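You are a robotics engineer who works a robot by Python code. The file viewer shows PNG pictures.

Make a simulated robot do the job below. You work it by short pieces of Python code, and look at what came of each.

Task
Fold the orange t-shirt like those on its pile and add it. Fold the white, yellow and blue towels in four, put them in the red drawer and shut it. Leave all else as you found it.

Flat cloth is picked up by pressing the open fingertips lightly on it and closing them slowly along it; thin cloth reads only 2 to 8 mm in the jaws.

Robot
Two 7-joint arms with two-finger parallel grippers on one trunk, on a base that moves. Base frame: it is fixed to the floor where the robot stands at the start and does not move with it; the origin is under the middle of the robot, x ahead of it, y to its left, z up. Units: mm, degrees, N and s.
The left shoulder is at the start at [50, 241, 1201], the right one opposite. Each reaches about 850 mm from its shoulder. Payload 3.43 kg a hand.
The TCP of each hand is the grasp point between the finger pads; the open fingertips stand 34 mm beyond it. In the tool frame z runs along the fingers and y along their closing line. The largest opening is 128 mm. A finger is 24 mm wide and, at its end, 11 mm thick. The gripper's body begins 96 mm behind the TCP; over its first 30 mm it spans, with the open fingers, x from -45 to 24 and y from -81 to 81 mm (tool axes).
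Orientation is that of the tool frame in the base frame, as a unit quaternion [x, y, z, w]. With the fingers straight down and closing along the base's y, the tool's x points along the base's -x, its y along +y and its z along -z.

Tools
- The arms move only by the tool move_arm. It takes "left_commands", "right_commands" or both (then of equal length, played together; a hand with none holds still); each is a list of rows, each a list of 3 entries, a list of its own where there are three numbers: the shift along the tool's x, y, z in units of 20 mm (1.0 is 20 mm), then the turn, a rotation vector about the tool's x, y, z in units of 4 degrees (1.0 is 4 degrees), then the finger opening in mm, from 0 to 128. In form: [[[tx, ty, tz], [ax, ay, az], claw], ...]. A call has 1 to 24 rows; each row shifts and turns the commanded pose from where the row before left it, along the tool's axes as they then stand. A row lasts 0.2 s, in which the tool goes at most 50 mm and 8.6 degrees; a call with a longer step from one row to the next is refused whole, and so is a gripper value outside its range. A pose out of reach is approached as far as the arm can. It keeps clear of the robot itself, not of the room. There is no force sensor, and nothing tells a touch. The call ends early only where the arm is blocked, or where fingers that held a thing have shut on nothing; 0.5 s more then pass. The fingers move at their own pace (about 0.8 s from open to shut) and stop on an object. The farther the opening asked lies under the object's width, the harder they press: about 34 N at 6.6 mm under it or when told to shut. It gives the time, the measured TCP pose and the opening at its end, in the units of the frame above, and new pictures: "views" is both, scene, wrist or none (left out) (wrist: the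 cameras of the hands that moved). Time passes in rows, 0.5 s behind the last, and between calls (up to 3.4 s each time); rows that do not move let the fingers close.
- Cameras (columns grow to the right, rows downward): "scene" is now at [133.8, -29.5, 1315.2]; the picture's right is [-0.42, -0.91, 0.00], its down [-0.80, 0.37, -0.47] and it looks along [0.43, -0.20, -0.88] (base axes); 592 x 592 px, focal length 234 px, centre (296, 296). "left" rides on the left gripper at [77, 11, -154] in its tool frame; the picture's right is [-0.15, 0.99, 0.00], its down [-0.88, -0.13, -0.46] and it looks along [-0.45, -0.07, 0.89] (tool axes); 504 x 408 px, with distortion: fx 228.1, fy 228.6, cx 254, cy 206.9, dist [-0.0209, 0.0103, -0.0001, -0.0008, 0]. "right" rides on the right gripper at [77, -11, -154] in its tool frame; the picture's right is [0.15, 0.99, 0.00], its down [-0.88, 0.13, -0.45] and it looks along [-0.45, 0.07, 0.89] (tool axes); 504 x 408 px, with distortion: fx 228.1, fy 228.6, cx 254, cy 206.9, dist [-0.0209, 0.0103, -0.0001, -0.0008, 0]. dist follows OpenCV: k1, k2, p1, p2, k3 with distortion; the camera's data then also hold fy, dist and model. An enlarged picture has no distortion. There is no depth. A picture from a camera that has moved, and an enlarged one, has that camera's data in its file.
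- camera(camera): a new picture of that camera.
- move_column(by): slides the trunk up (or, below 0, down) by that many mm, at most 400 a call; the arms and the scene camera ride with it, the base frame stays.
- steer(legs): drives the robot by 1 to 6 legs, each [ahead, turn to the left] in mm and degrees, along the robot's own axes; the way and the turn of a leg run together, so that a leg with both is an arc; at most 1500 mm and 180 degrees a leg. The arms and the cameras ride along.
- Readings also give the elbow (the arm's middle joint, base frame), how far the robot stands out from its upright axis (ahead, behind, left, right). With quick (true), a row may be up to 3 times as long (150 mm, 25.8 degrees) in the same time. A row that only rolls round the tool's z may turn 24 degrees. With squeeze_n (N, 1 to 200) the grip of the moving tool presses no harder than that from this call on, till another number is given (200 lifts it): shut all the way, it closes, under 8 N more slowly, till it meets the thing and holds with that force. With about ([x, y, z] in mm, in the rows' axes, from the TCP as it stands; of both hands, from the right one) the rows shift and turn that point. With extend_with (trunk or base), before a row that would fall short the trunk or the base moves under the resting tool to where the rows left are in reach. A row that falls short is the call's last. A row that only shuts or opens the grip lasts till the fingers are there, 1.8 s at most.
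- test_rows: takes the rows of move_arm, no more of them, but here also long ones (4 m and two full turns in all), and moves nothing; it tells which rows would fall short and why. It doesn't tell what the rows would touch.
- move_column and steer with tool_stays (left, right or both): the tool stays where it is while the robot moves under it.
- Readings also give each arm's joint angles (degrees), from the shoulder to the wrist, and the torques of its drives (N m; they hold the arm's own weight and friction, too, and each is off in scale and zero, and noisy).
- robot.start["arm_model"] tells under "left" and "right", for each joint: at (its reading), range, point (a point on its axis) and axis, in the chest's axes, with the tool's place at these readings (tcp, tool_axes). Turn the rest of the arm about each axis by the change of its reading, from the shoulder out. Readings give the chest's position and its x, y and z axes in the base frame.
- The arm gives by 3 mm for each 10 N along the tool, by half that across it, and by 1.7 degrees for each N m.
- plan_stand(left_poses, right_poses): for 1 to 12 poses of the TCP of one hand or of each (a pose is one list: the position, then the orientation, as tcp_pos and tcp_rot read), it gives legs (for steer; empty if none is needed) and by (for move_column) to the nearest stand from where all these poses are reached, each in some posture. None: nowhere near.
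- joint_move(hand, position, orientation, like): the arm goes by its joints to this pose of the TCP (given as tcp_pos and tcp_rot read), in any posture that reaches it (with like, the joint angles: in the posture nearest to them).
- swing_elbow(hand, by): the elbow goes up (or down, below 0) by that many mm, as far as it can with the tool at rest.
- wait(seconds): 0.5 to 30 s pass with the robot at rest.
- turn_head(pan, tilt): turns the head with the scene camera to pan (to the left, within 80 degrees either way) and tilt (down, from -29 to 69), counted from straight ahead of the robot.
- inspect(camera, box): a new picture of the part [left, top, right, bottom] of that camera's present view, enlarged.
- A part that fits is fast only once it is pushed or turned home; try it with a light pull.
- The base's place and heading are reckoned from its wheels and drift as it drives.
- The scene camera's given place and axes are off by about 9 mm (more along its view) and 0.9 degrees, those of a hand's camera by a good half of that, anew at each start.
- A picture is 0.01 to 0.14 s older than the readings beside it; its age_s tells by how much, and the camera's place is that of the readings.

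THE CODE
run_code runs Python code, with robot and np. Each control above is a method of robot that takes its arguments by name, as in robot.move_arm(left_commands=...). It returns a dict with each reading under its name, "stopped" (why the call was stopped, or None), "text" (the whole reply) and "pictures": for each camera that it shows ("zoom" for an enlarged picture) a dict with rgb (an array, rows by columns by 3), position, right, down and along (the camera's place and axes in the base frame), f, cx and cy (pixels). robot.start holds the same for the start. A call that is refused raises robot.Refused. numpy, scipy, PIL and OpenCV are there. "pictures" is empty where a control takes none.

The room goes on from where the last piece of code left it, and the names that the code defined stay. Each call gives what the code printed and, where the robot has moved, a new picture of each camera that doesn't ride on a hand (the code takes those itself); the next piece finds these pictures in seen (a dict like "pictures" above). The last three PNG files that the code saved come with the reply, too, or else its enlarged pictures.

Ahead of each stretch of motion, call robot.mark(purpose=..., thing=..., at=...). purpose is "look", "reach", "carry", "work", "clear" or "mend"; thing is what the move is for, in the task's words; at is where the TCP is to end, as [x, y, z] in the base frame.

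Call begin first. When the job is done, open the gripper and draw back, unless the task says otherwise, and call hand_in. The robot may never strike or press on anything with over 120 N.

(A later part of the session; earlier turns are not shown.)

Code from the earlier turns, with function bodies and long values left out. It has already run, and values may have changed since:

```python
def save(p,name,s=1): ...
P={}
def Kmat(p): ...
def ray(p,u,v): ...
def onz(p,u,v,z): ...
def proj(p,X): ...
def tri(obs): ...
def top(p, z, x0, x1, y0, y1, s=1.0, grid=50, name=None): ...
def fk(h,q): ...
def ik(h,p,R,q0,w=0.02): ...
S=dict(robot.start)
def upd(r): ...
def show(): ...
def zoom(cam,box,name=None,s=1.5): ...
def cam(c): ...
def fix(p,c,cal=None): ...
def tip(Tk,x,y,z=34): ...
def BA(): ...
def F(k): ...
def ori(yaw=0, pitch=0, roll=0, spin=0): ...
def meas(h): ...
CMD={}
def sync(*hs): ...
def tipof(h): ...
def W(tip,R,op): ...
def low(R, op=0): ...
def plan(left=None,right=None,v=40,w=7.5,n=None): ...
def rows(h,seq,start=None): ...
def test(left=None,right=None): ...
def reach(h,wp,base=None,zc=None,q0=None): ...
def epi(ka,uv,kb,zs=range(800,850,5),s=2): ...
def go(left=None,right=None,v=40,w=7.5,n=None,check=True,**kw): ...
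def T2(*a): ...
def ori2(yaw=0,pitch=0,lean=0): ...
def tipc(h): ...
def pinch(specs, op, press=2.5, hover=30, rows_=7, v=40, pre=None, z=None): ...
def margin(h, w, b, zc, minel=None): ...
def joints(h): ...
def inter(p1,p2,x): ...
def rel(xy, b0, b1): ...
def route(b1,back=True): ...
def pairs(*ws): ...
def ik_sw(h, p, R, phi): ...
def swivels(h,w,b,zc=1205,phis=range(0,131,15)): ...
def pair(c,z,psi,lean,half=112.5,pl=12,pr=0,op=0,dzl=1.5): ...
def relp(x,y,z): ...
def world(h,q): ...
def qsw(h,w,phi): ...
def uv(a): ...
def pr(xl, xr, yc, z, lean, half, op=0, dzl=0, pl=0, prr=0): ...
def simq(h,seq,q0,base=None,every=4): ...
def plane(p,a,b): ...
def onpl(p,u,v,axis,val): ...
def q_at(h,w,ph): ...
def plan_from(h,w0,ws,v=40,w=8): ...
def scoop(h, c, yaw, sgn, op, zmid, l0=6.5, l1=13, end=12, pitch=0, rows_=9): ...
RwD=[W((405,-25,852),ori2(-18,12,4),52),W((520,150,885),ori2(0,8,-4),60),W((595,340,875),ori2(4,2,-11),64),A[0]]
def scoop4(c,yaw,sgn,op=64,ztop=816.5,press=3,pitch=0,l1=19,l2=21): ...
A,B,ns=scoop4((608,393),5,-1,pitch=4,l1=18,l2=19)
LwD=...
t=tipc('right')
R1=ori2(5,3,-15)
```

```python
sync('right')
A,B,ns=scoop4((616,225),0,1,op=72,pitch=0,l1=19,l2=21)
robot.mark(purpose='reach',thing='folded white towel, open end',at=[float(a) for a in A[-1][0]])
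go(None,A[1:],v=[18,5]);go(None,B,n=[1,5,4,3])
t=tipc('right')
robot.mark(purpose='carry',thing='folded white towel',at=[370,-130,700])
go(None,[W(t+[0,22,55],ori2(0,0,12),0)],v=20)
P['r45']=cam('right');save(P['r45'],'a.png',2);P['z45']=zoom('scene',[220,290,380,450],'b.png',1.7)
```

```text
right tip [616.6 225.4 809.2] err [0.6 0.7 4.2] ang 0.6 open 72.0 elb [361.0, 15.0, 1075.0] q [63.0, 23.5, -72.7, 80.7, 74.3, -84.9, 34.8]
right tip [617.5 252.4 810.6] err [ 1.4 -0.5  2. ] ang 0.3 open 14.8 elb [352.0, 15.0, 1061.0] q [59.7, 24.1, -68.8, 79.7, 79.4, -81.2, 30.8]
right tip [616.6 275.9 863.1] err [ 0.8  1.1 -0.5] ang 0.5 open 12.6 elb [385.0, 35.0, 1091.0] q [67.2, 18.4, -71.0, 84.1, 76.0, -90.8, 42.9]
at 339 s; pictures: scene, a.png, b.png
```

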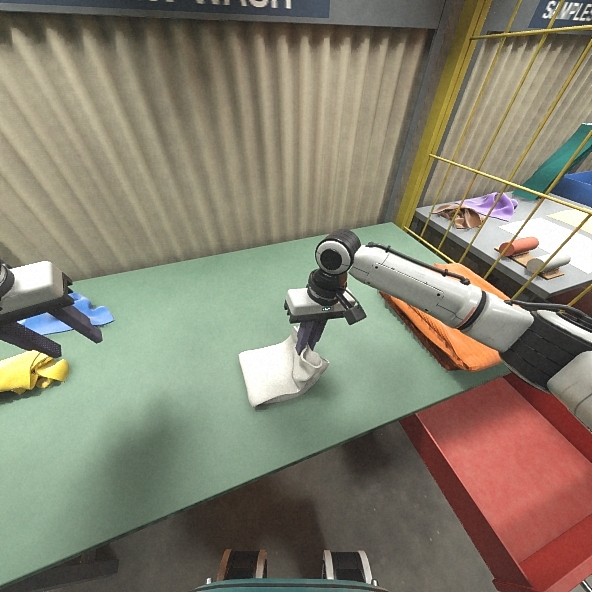

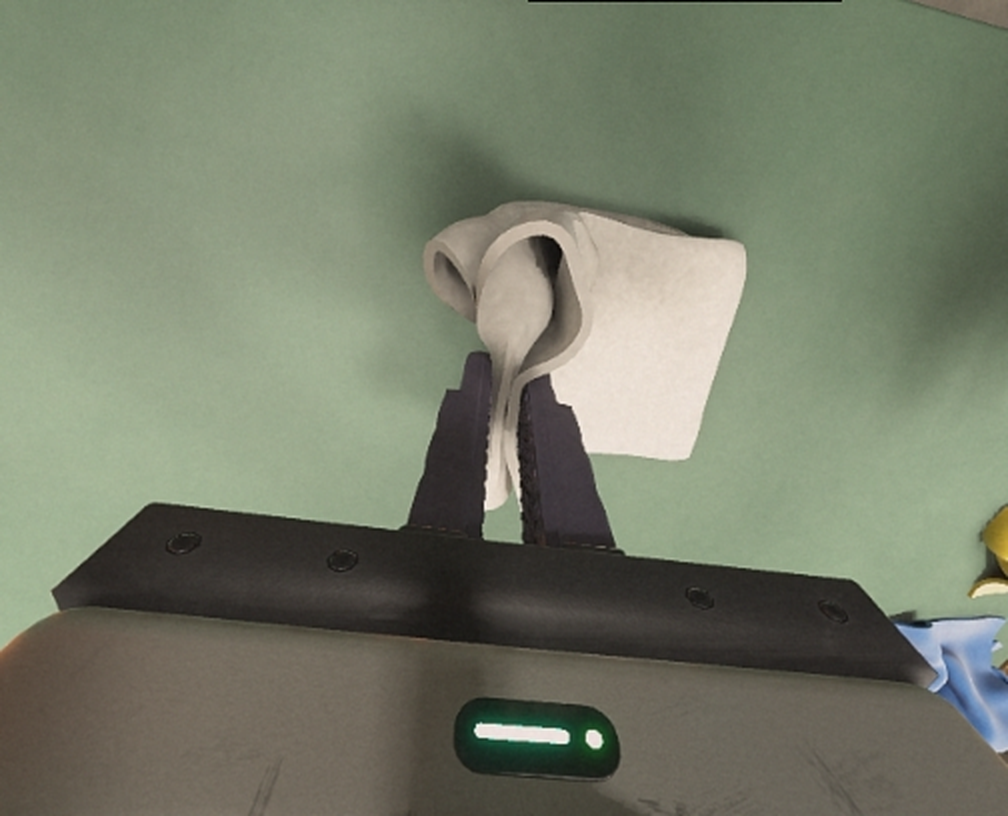

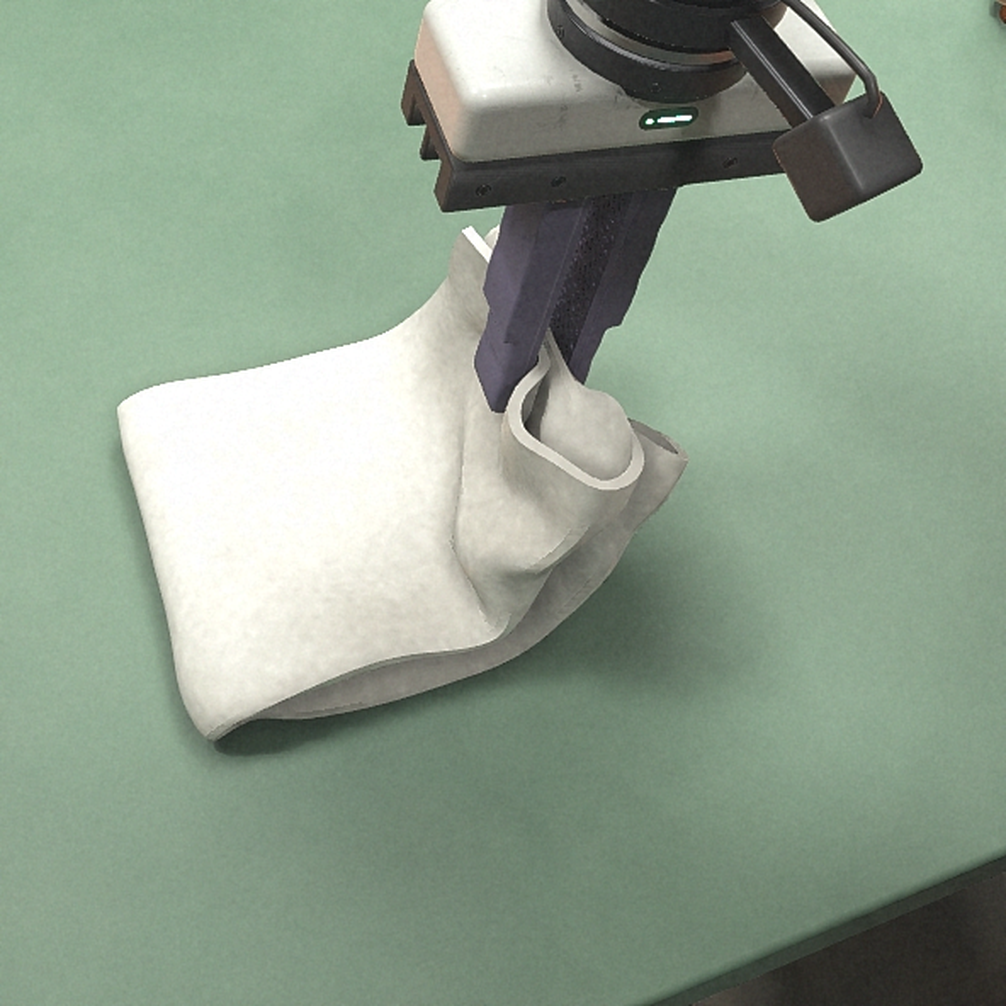

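```python
print(tri([(F('z45'),688/1.7,458/1.7),(F('r45'),432/2,242/2)]),tipof('right'))
P['rz45']=zoom('right',[195,90,315,270],'a.png',2.4)
P['lz45']=cam('left');save(P['lz45'],'b.png',2)
```

```text
(array([558.9, 238. , 882.9]), [0.3, 0.3]) [616.6 275.9 863.1]
at 339 s; pictures: a.png, b.png
```

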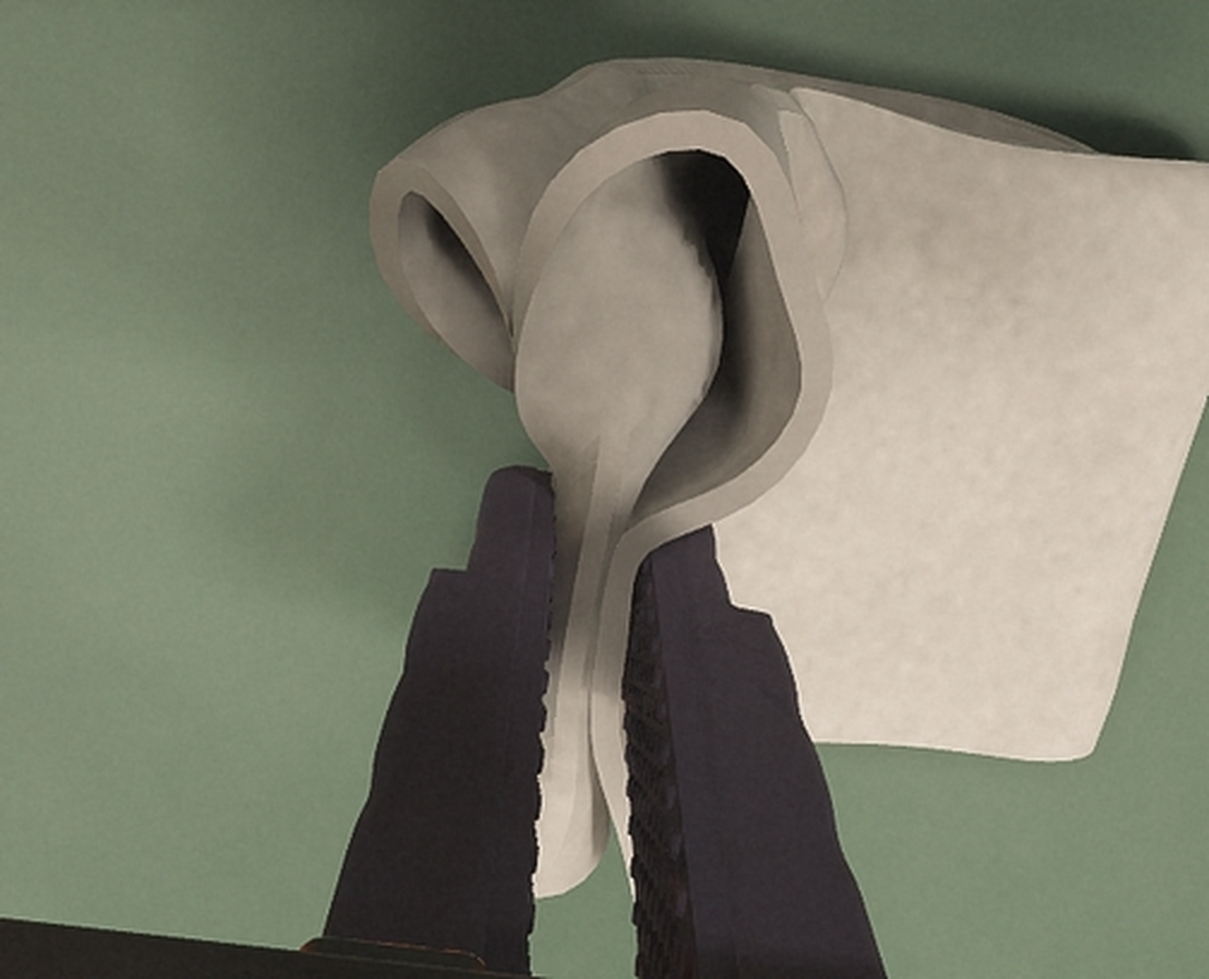

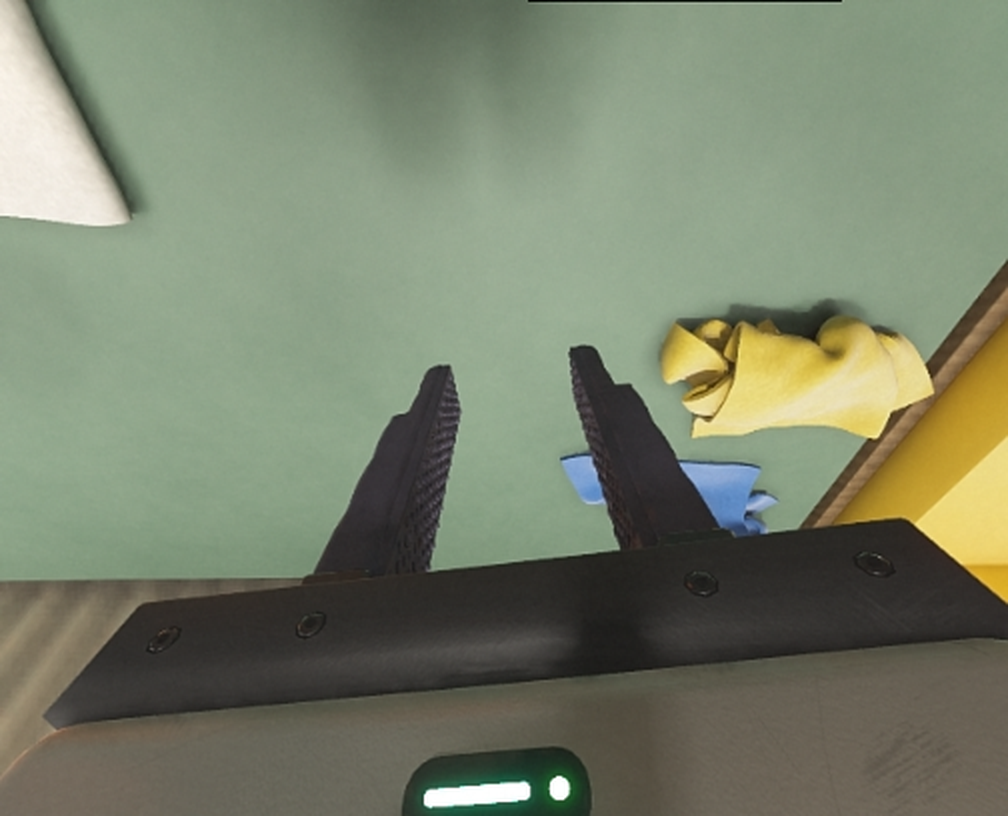

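```python
RwE=[W((616,305,940),ori2(0,0,6),0),W((595,275,1005),ori2(0,0,2),0),W((470,110,1005),ori2(0,-8,0),0),W((368,-10,965),ori2(0,-14,0),0),W((358,-150,890),ori2(1,-6,-4),0),W((360,-285,850),ori2(1,0,-8),0)]
RwF=[W((362,-290,820),ori2(1,2,-12),0),W((366,-245,770),ori2(1,4,-20),0),W((375,-185,715),ori2(1,6,-26),0),W((380,-145,678),ori2(1,8,-30),0)]
seq=plan(None,RwE+RwF,35,7)['right'];simq('right',seq,S['right_joint angles'],every=2)
print(robot.test_rows(right_commands=rows('right',seq[-1::-2][::-1]))['text'])
print(T2(('r37',13,302),('s35',1157,903))) 
for z in(630,636,642): print(z,np.round(onz(F('r37'),13/2,302/2,z)),np.round(onz(F('r37'),607/2,2/2,z)),np.round(onz(F('r37'),750/2,345/2,z)),np.round(onz(F('r37'),275/2,2/2,z)))
```

```text
1 [616. 295. 915.] e0 [ 73.  14. -70.  86.  77. -98.  49.] m17 j6 [ 406.   52. 1117.]
3 [609. 295. 962.] e0 [  78.   12.  -68.   87.   79. -104.   53.] m10 j6 [ 417.   59. 1144.]
5 [ 595.  275. 1005.] e0 [  82.   14.  -66.   90.   83. -110.   55.] m5 j6 [ 416.   49. 1168.]
7 [ 553.  220. 1005.] e0 [  80.   24.  -64.   99.   87. -113.   54.] m1 j6 [ 383.    3. 1162.]
9 [ 512.  165. 1005.] e0 [  79.   35.  -63.  106.   92. -115.   52.] m0 j6 [ 342.  -38. 1162.]
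11 [ 470.  110. 1005.] e0 [  81.   47.  -65.  111.   96. -115.   47.] m0 j6 [ 292.  -74. 1173.]
13 [429.  62. 989.] e0 [  78.   58.  -65.  115.   97. -114.   40.] m0 j6 [ 237.  -96. 1171.]
15 [388.  14. 973.] e0 [  74.   68.  -64.  116.   96. -114.   31.] m1 j6 [ 181. -108. 1172.]
17 [366. -38. 950.] e0 [  69.   76.  -64.  115.   91. -109.   19.] m5 j6 [ 136. -111. 1177.]
19 [362. -94. 920.] e0 [  60.   82.  -60.  110.   85. -101.    8.] m13 j6 [ 106. -109. 1180.]
21 [ 358. -150.  890.] e0 [ 56.  85. -62. 103.  82. -91.  -2.] m24 j6 [  88. -106. 1186.]
23 [ 359. -218.  870.] e0 [ 54.  85. -63.  92.  80. -83. -12.] m31 j6 [  87. -106. 1184.]
25 [ 360. -285.  850.] e0 [ 53.  82. -64.  77.  80. -76. -24.] m39 j6 [  99. -107. 1174.]
27 [ 363. -275.  803.] e0 [ 47.  84. -68.  86.  73. -62. -12.] m52 j6 [  89. -105. 1173.]
29 [ 366. -245.  770.] e0 [ 42.  84. -72.  95.  59. -57.   4.] m49 j4 [  87. -104. 1168.]
31 [ 372. -205.  733.] e0 [ 38.  80. -75. 101.  44. -57.  20.] m43 j4 [  97. -103. 1148.]
33 [ 378. -165.  696.] e0 [ 33.  74. -77. 103.  29. -60.  34.] m40 j4 [ 112.  -98. 1117.]
34 [ 380. -145.  678.] e0 [ 31.  70. -78. 103.  22. -63.  40.] m40 j4 [ 120.  -93. 1098.]
every row is in reach
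(array([ 226.2, -243.4,  754.7]), [40.8, 40.8])
630 [ 164. -355.  630.] [265.  43. 630.] [570.  45. 630.] [ 160. -112.  630.]
636 [ 165. -350.  636.] [264.  40. 636.] [563.  43. 636.] [ 161. -112.  636.]
642 [ 166. -346.  642.] [263.  38. 642.] [557.  40. 642.] [ 162. -111.  642.]
at 339 s; pictures: scene
```

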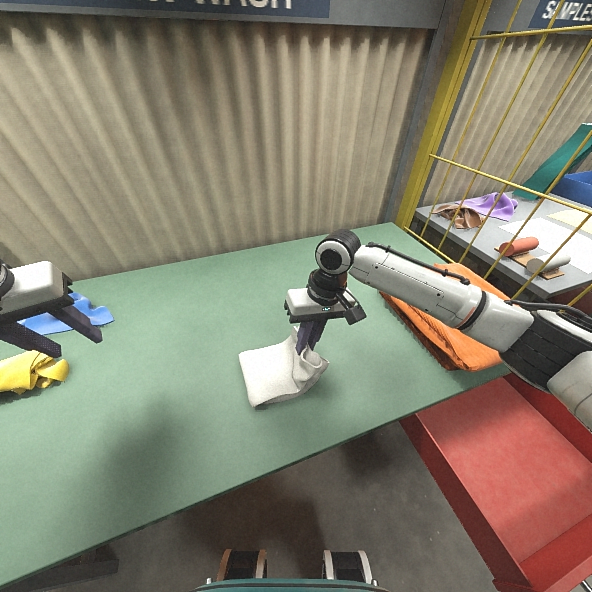

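```python
RwE=[W((616,305,940),ori2(0,0,6),0),W((595,275,1010),ori2(0,0,2),0),W((475,110,1012),ori2(0,-7,0),0),W((366,-10,985),ori2(0,-12,0),0),W((356,-140,915),ori2(1,-6,-2),0),W((357,-250,865),ori2(1,0,-4),0)]
go(None,RwE,v=[26,30,38,38,38,28],w=7)
P['s46']=cam('scene');P['r46']=cam('right');P['z46']=zoom('scene',[392,340,592,540],'a.png',1.7);save(P['r46'],'b.png',2)
```

```text
right tip [ 357.  -249.   866.6] err [0.1 1.1 1.6] ang 0.4 open 12.2 elb [89.0, -107.0, 1191.9] q [76.2, 85.4, -87.0, 83.2, 86.1, -78.0, -20.9]
at 345 s; pictures: scene, a.png, b.png
```

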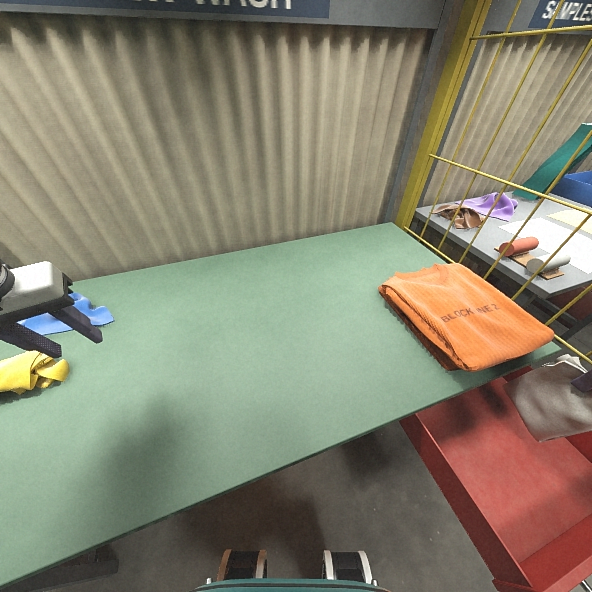

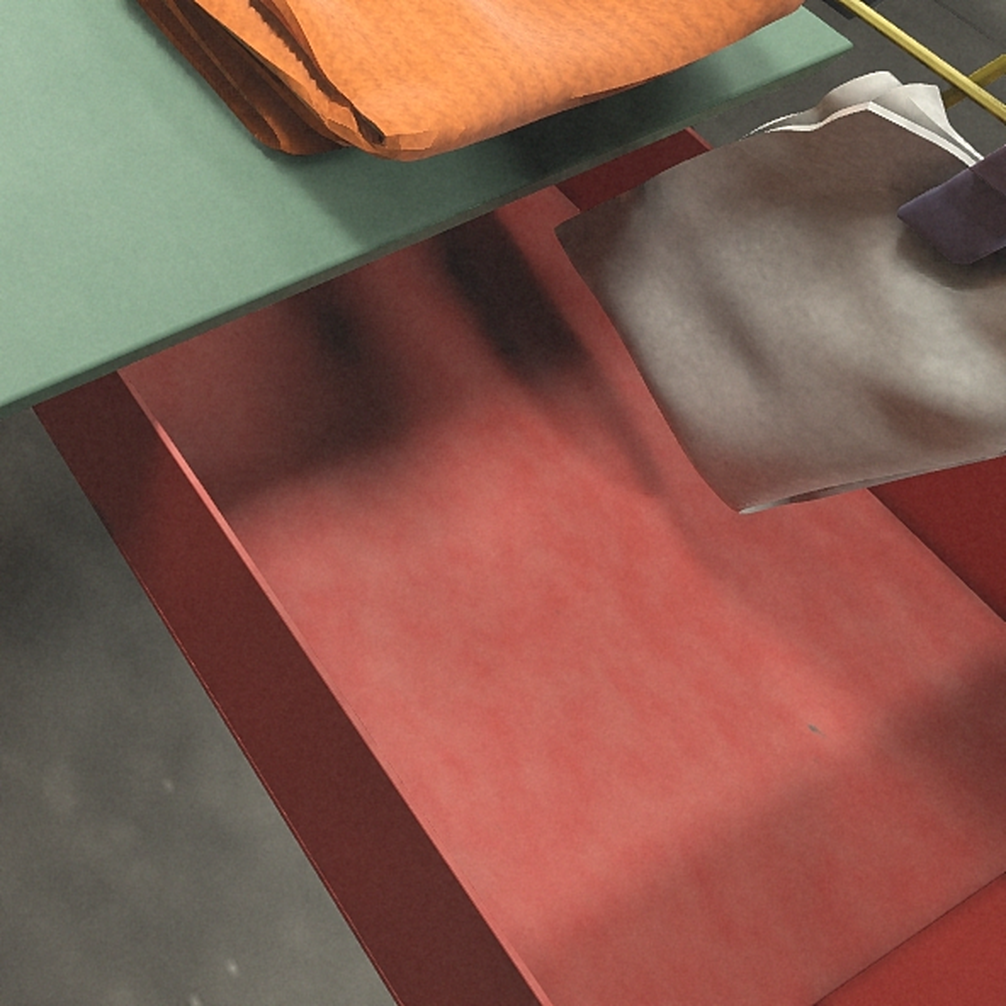

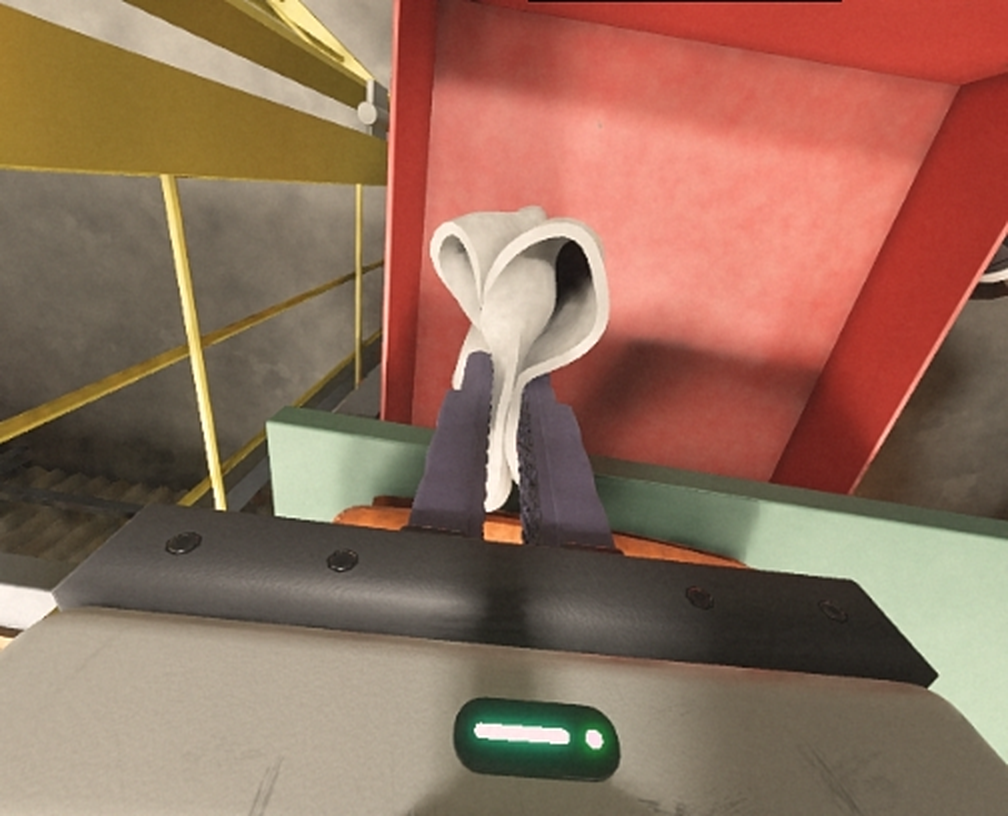

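```python
print(tri([(F('z46'),742/1.7,512/1.7),(F('r46'),541/2,208/2)]))
print(tri([(F('z46'),556/1.7,230/1.7),(F('r46'),456/2,388/2)]))
print('floor corner',onz(F('r46'),960/2,85/2,637),'right wall foot',onz(F('r46'),413/2,420/2,637),onz(F('r46'),437/2,5/2,637))
print('table edge',onz(F('r46'),420/2,443/2,799.5),onz(F('r46'),900/2,520/2,799.5))
```

```text
(array([ 295.6, -246.9,  661.9]), [4.4, 4.4])
(array([ 446. , -291.4,  667.6]), [8.8, 8.8])
floor corner [161.1  35.4 637. ] right wall foot [ 514.5 -338.9  637. ] [ 172.6 -347.1  637. ]
table edge [ 439.2 -297.3  799.5] [431.3  26.9 799.5]
at 345 s; pictures: none, as the robot has not moved
```

```python
RwF=[W((357,-296,858),ori2(7,0,-3),0),W((359,-275,832),ori2(6,0,-4),0),W((362,-218,792),ori2(4,2,-10),0),W((367,-172,742),ori2(2,4,-18),0),W((374,-143,700),ori2(1,6,-25),0),W((378,-130,676),ori2(1,7,-28),0)]
go(None,RwF,v=[20,18,24,24,20,12],w=6)
P['r47']=cam('right');P['z47']=zoom('scene',[392,340,592,540],'a.png',1.7);save(P['r47'],'b.png',2)
top(F('r47'),650,150,500,-380,60,2,50,'c.png');
```

```text
right tip [ 377.4 -128.6  677.5] err [-0.5  1.3  1.5] ang 0.2 open 11.5 elb [154.0, -103.0, 1126.0] q [57.3, 69.1, -109.5, 104.9, 26.7, -60.3, 48.9]
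at 351 s; pictures: scene, a.png, b.png, c.png
```

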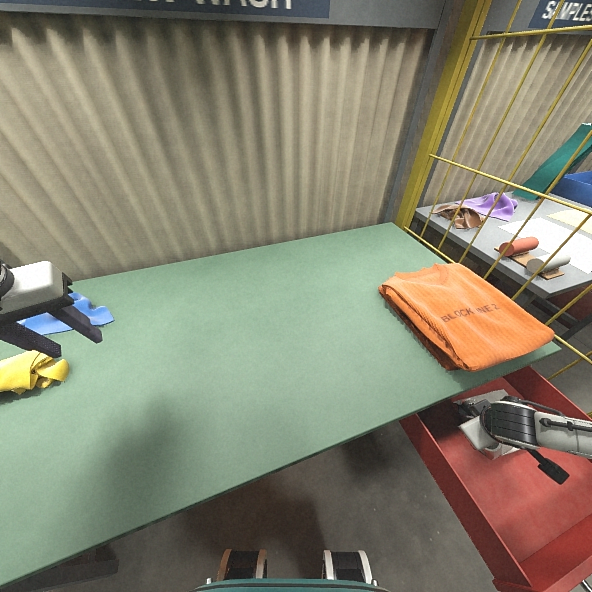

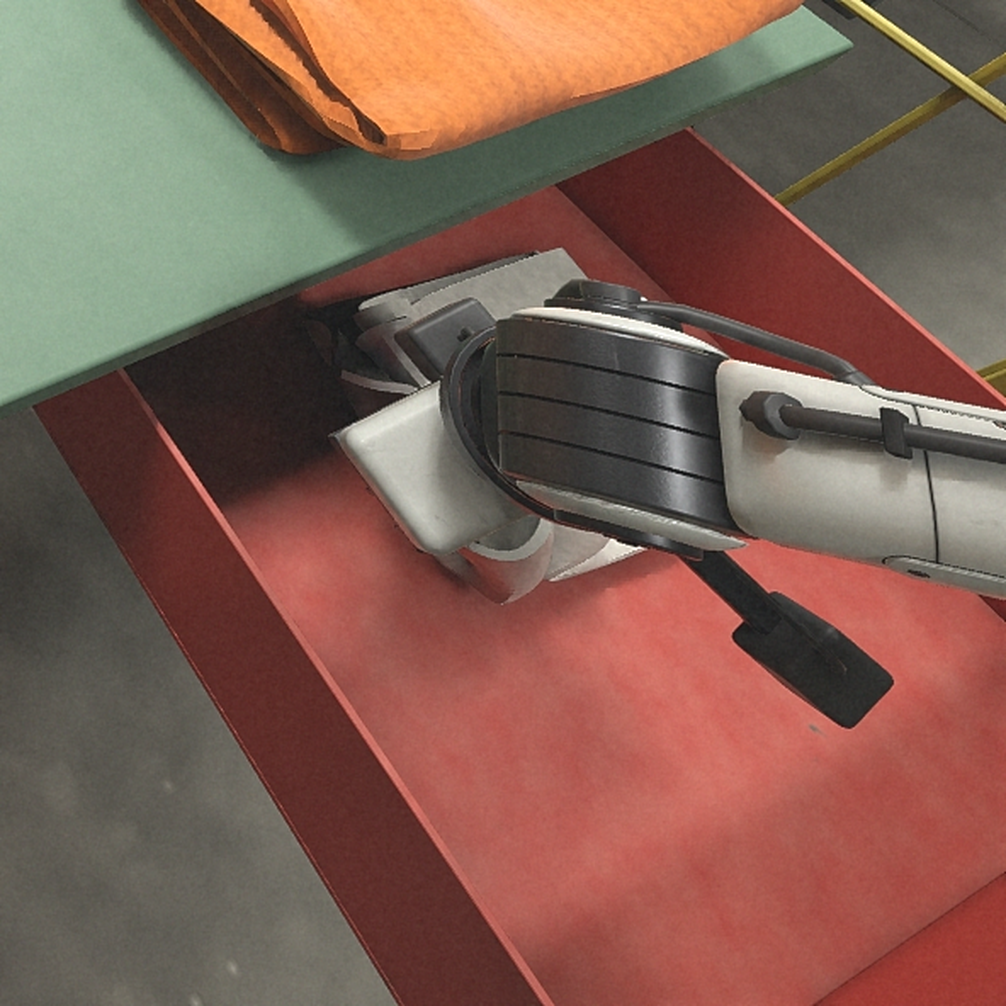

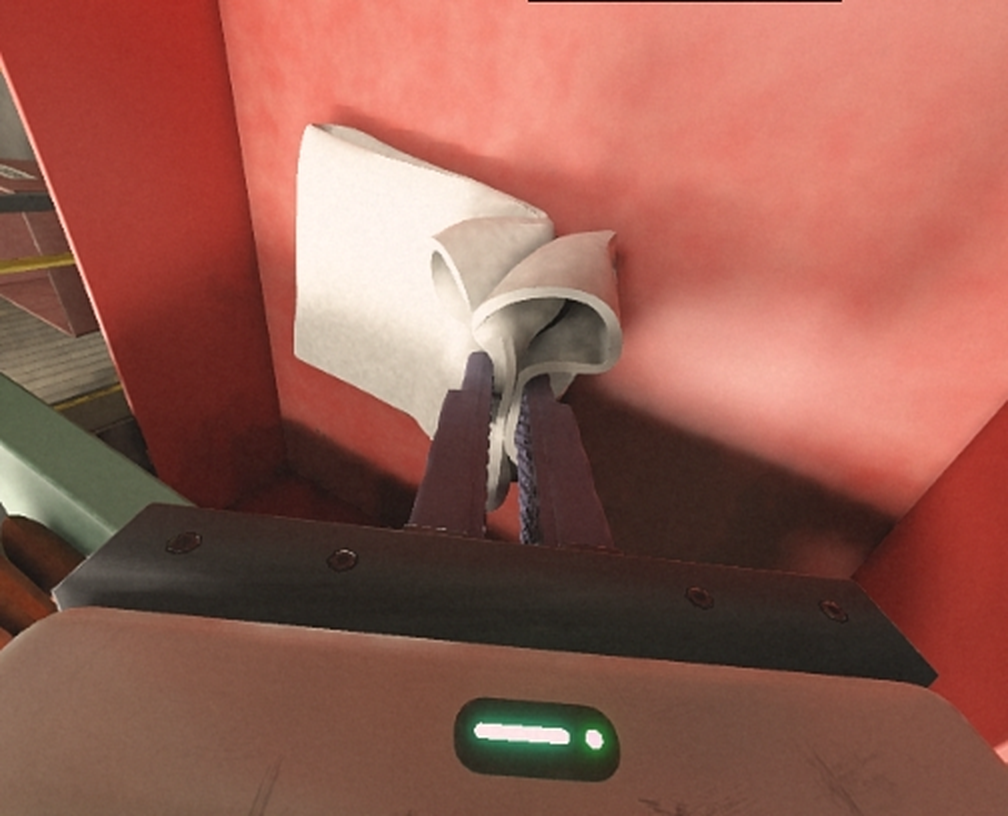

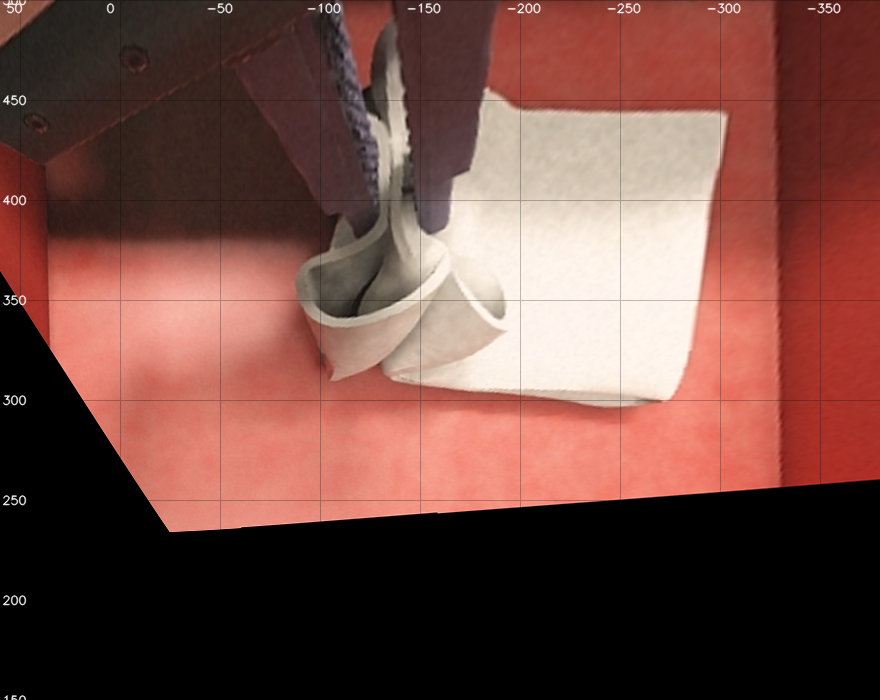

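```python
robot.mark(purpose='clear',thing='folded white towel',at=[350,-90,860])
Rq=ori2(1,7,-28)
go(None,[W((378,-120,676),Rq,0),W((378,-98,686),Rq,52),W((374,-62,712),ori2(1,6,-22),56),W((355,-70,820),ori2(0,0,-8),56)],v=[10,10,16,32],n=[1,4,1,1],w=6)
P['r48']=cam('right');P['z48']=zoom('scene',[392,340,592,540],'a.png',1.7);save(P['r48'],'b.png',2)
top(F('r48'),650,150,500,-380,60,2,50,'c.png');
```

```text
right tip [354.5 -68.9 820.6] err [-0.4  1.2  0.6] ang 0.2 open 56.2 elb [81.0, -105.0, 1188.0] q [71.7, 86.7, -94.5, 121.9, 68.6, -74.3, 21.4]
at 354 s; pictures: scene, a.png, b.png, c.png
```

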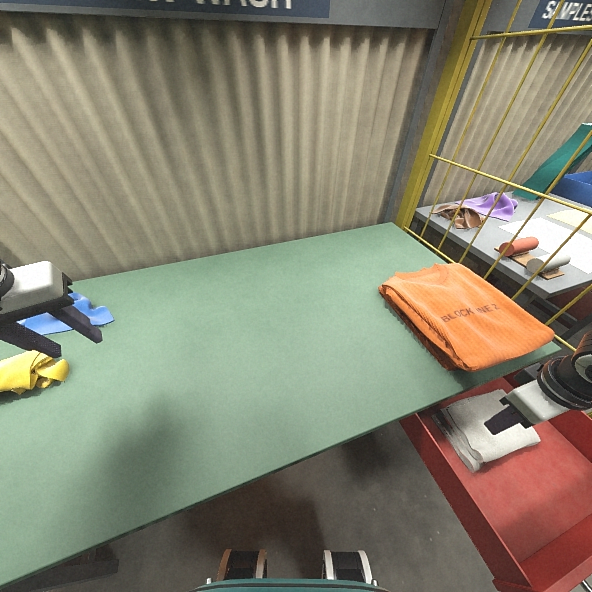

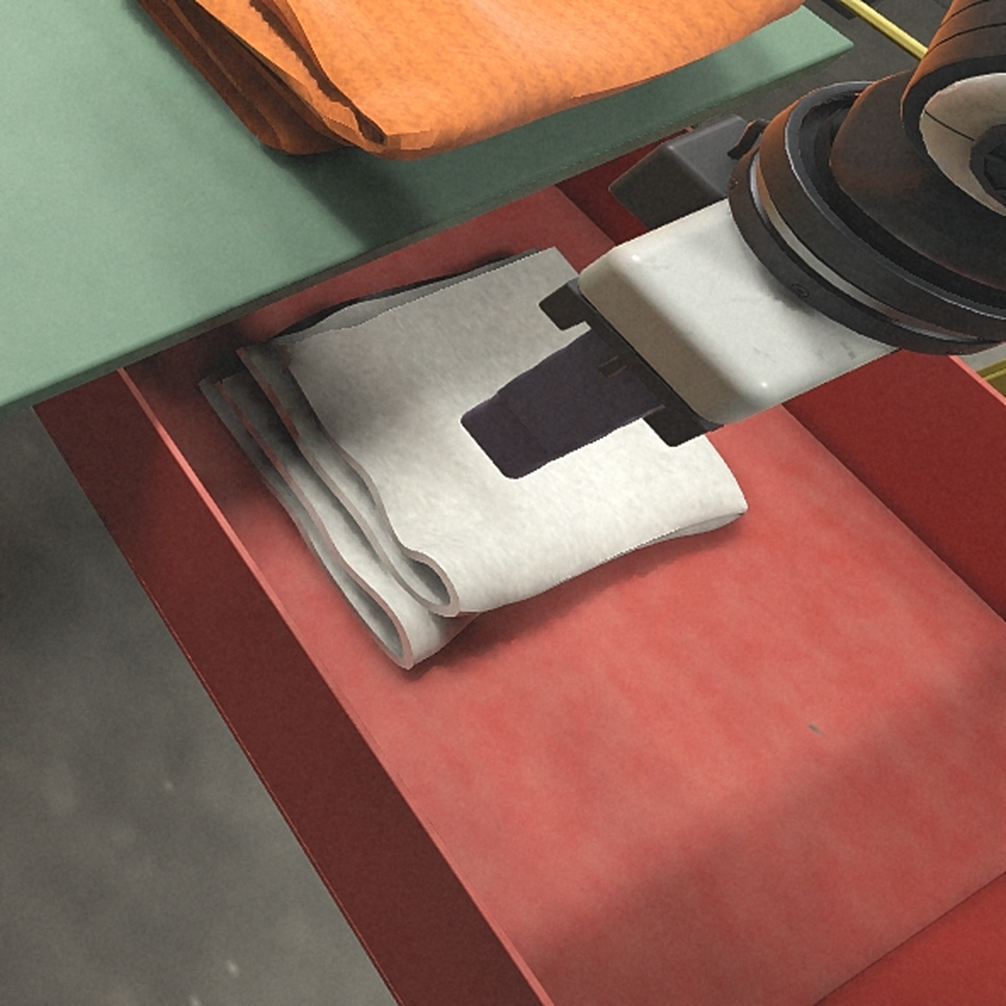

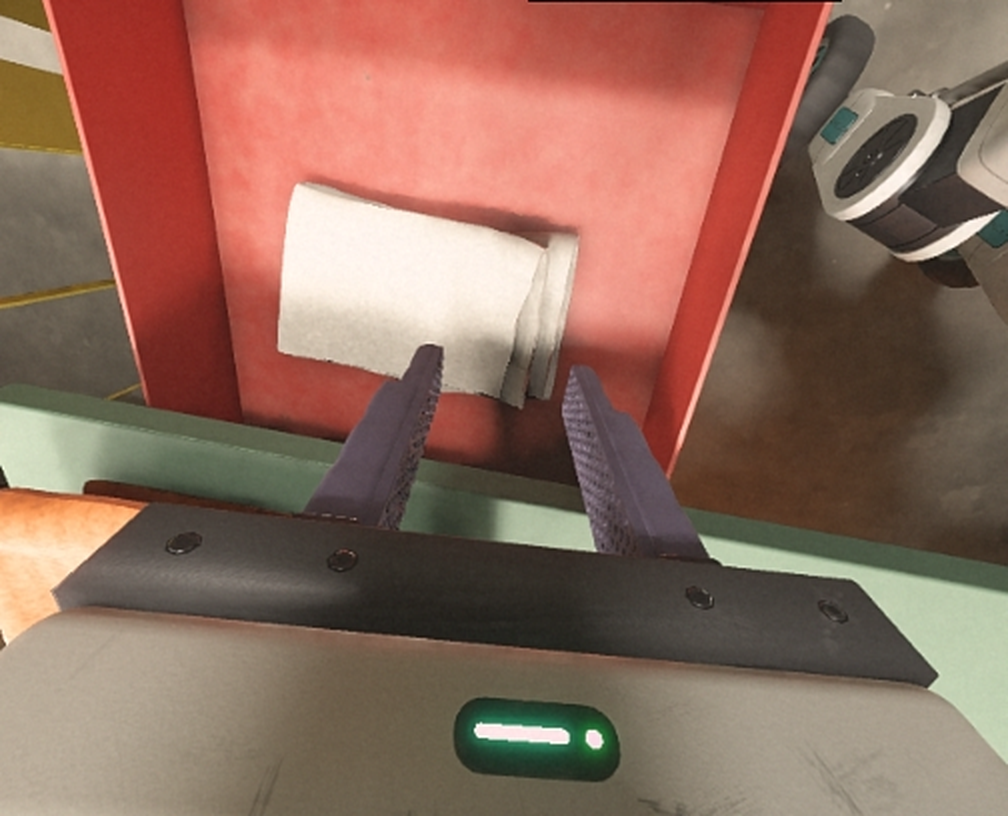

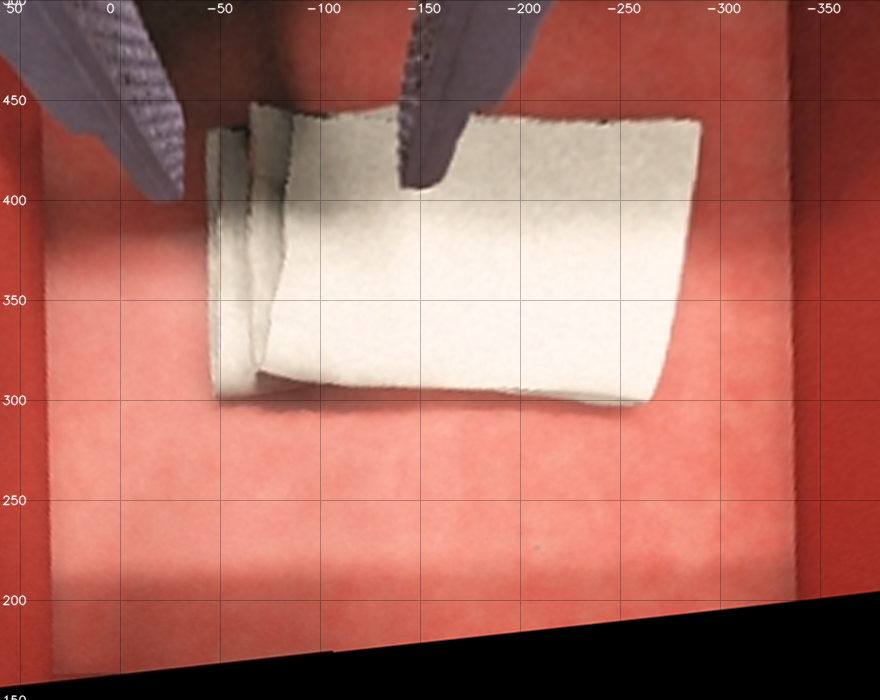

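```python
P['rz48']=zoom('right',[220,100,320,220],'a.png',2.4)
P['zz48']=zoom('scene',[425,395,495,480],'b.png',1.7)
print(P['rz48']['rgb'].shape)
print('L3',tri([(F('z48'),238/1.7,350/1.7),(F('r48'),522/2,408/2)]))
print('L1',tri([(F('z48'),198/1.7,381/1.7),(F('r48'),548/2,398/2)]))
print('nose far',tri([(F('z48'),556/1.7,247/1.7),(F('r48'),279/2,351/2)]))
print('spot',tri([(F('z48'),815/1.7,729/1.7),(F('r48'),368/2,77/2)]))
```

```text
(408, 504, 3)
L3 (array([442.2, -64.2, 661.4]), [0.4, 0.4])
L1 (array([438.4, -44.2, 640.9]), [0.3, 0.3])
nose far (array([ 430.8, -276.4,  667.5]), [0.8, 0.8])
spot (array([ 224.1, -214.3,  635.2]), [0.1, 0.1])
at 354 s; pictures: a.png, b.png
```

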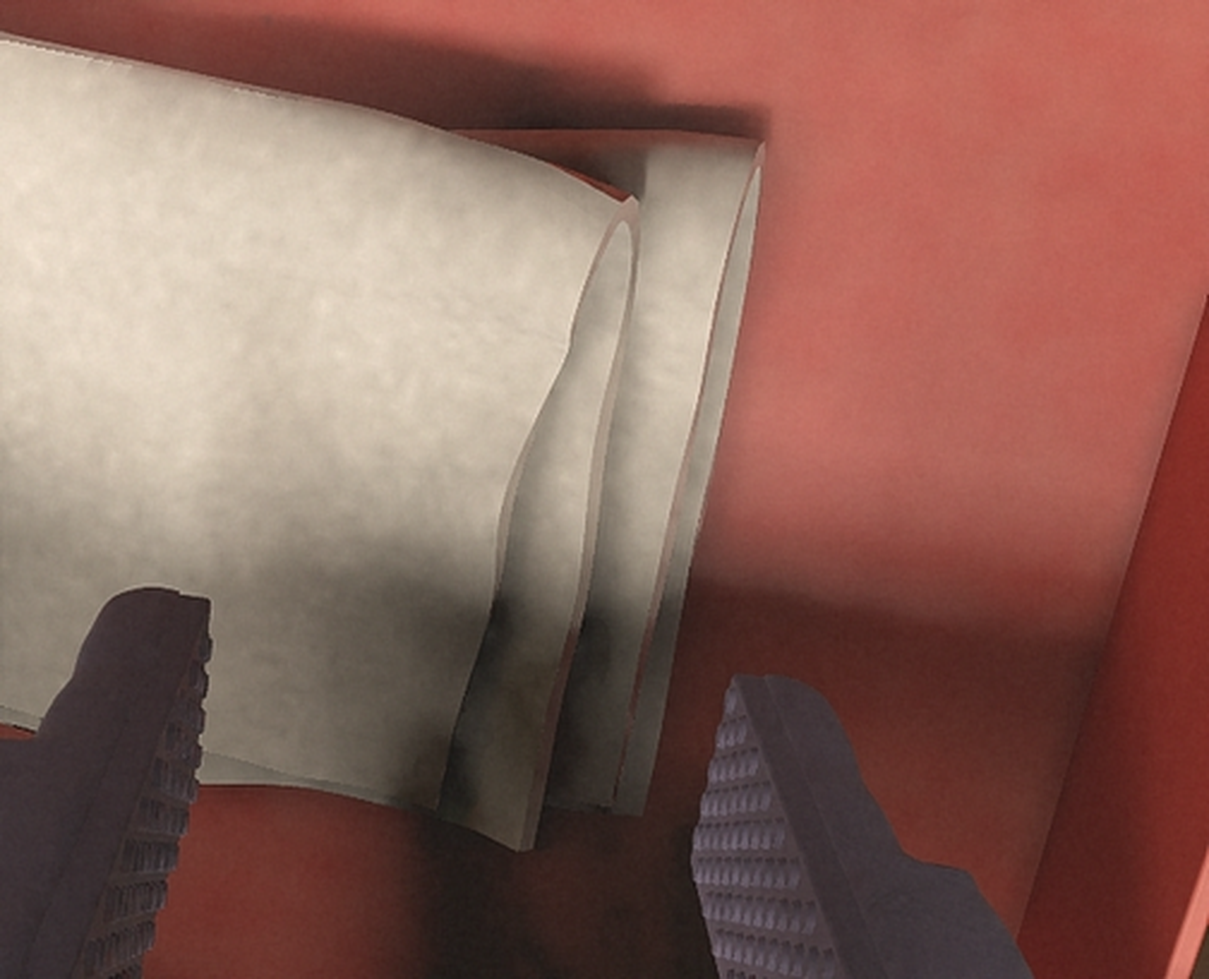

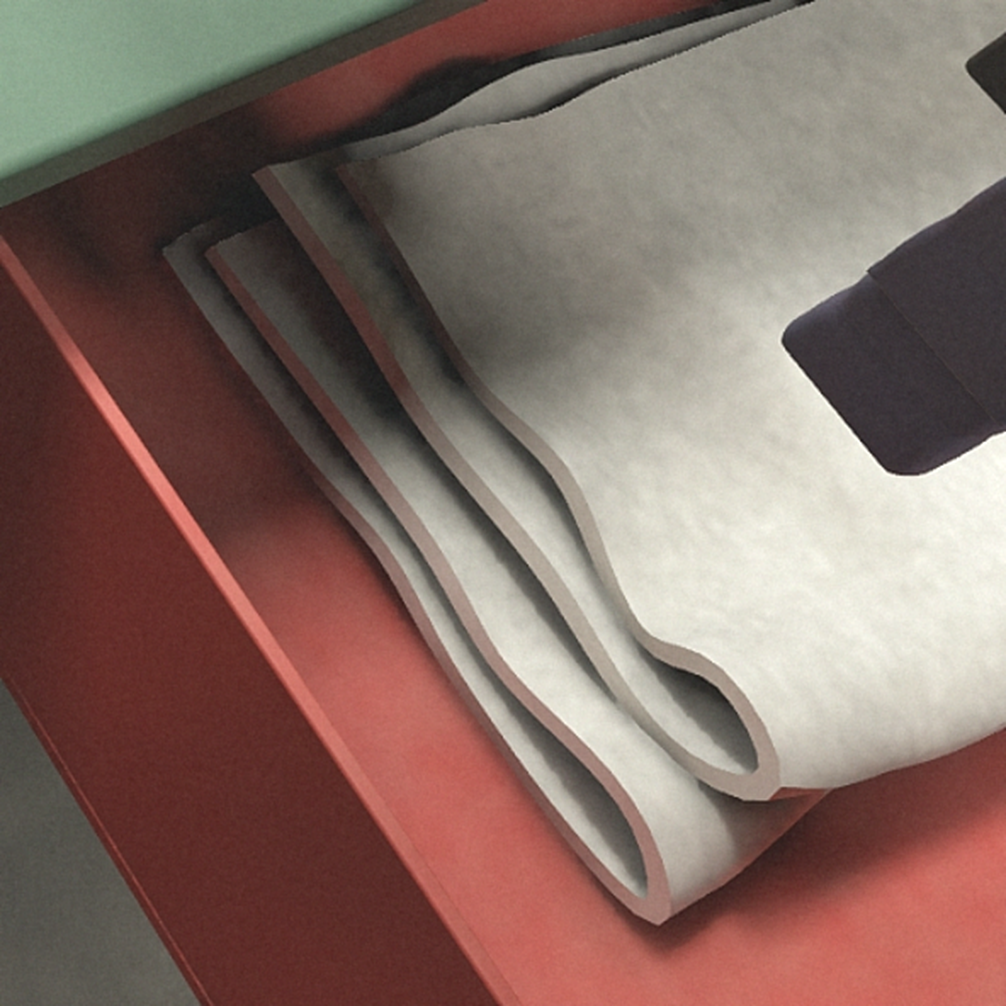

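```python
Rs=ori2(1,12,-8)
robot.mark(purpose='mend',thing='folded white towel, even the layers',at=[385,-82,681])
go(None,[W((385,-87,720),Rs,97),W((397,-87,662),Rs,97),W((398,-87,649),Rs,97)],v=[32,22,5],w=6)
P['r49']=cam('right');save(P['r49'],'b.png',2)
```

```text
right tip [397.1 -87.3 653.4] err [-0.8 -0.3  4.5] ang 0.2 open 96.8 elb [143.0, -104.0, 1134.0] q [56.7, 71.6, -107.2, 98.2, 47.9, -37.4, 32.3]
at 357 s; pictures: scene, b.png
```

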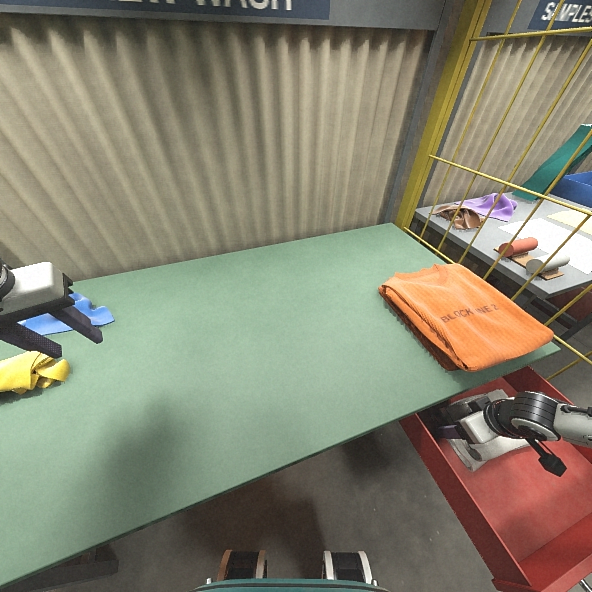

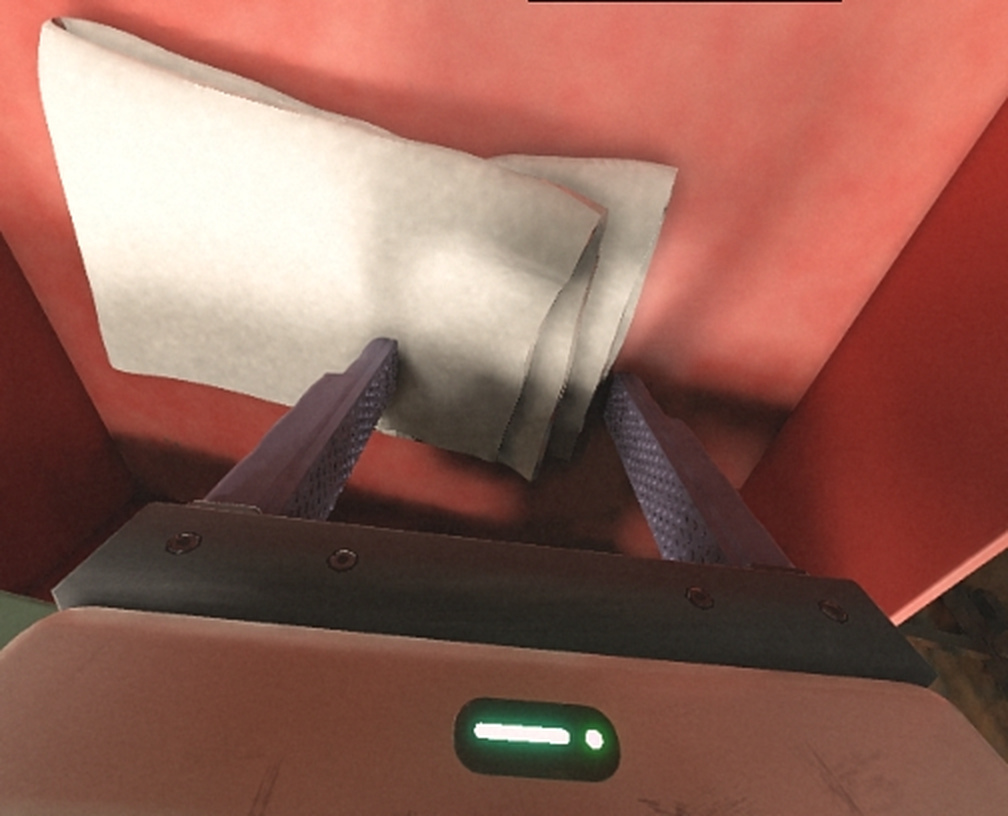

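```python
def two(yl,zl,zr,op,x=398):
    sp=op+11;l=np.degrees(np.arcsin((zr-zl)/sp))
    return W((x,yl-sp/2*np.cos(np.radians(l)),(zl+zr)/2),ori2(1,12,-l),op)
go(None,[two(-33,640,658.5,97),two(-33,640,658.5,66)],n=[1,7])
P['r50']=cam('right');save(P['r50'],'a.png',2)
```

```text
right tip [397.8 -70.5 655.1] err [-0.1 -0.3  5.9] ang 0.4 open 64.1 elb [149.0, -102.0, 1123.0] q [53.8, 69.5, -105.7, 103.6, 34.2, -45.7, 44.9]
at 358 s; pictures: scene, a.png
```

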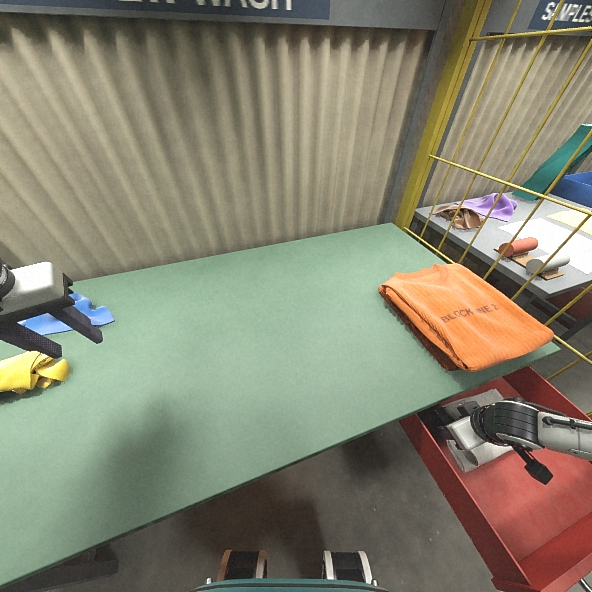

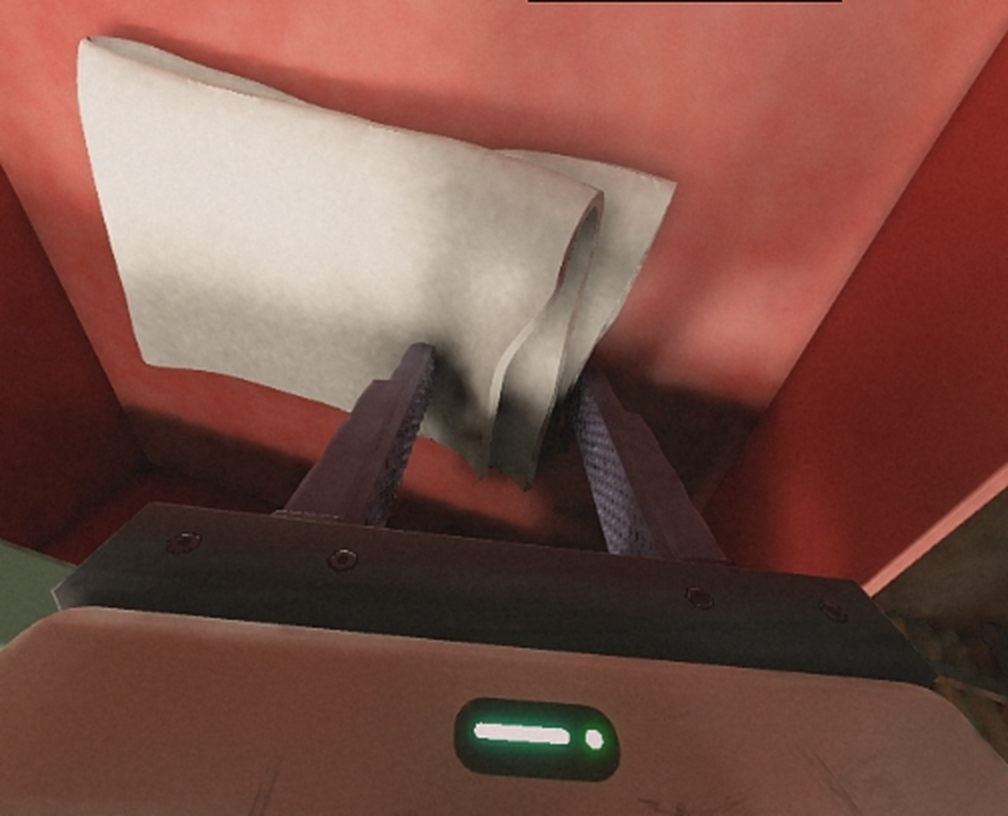

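```python
robot.mark(purpose='clear',thing='folded white towel',at=[380,-40,870])
R_=CMD['right'][1]
go(None,[W((394,-66,690),R_,70),W((372,-55,770),ori2(0,6,-8),70),W((375,-40,835),ori2(0,-2,-2),60)],v=[16,30,35],w=6)
P['r51']=cam('right');P['z51']=zoom('scene',[412,370,552,490],'a.png',1.7)
top(F('r51'),655,250,500,-330,20,3,50,'c.png');
```

```text
right tip [373.8 -39.5 835.8] err [-1.2  0.5  0.8] ang 0.1 open 60.5 elb [104.0, -109.0, 1184.0] q [71.9, 82.3, -89.9, 118.8, 78.0, -78.3, 19.7]
at 361 s; pictures: scene, a.png, c.png
```

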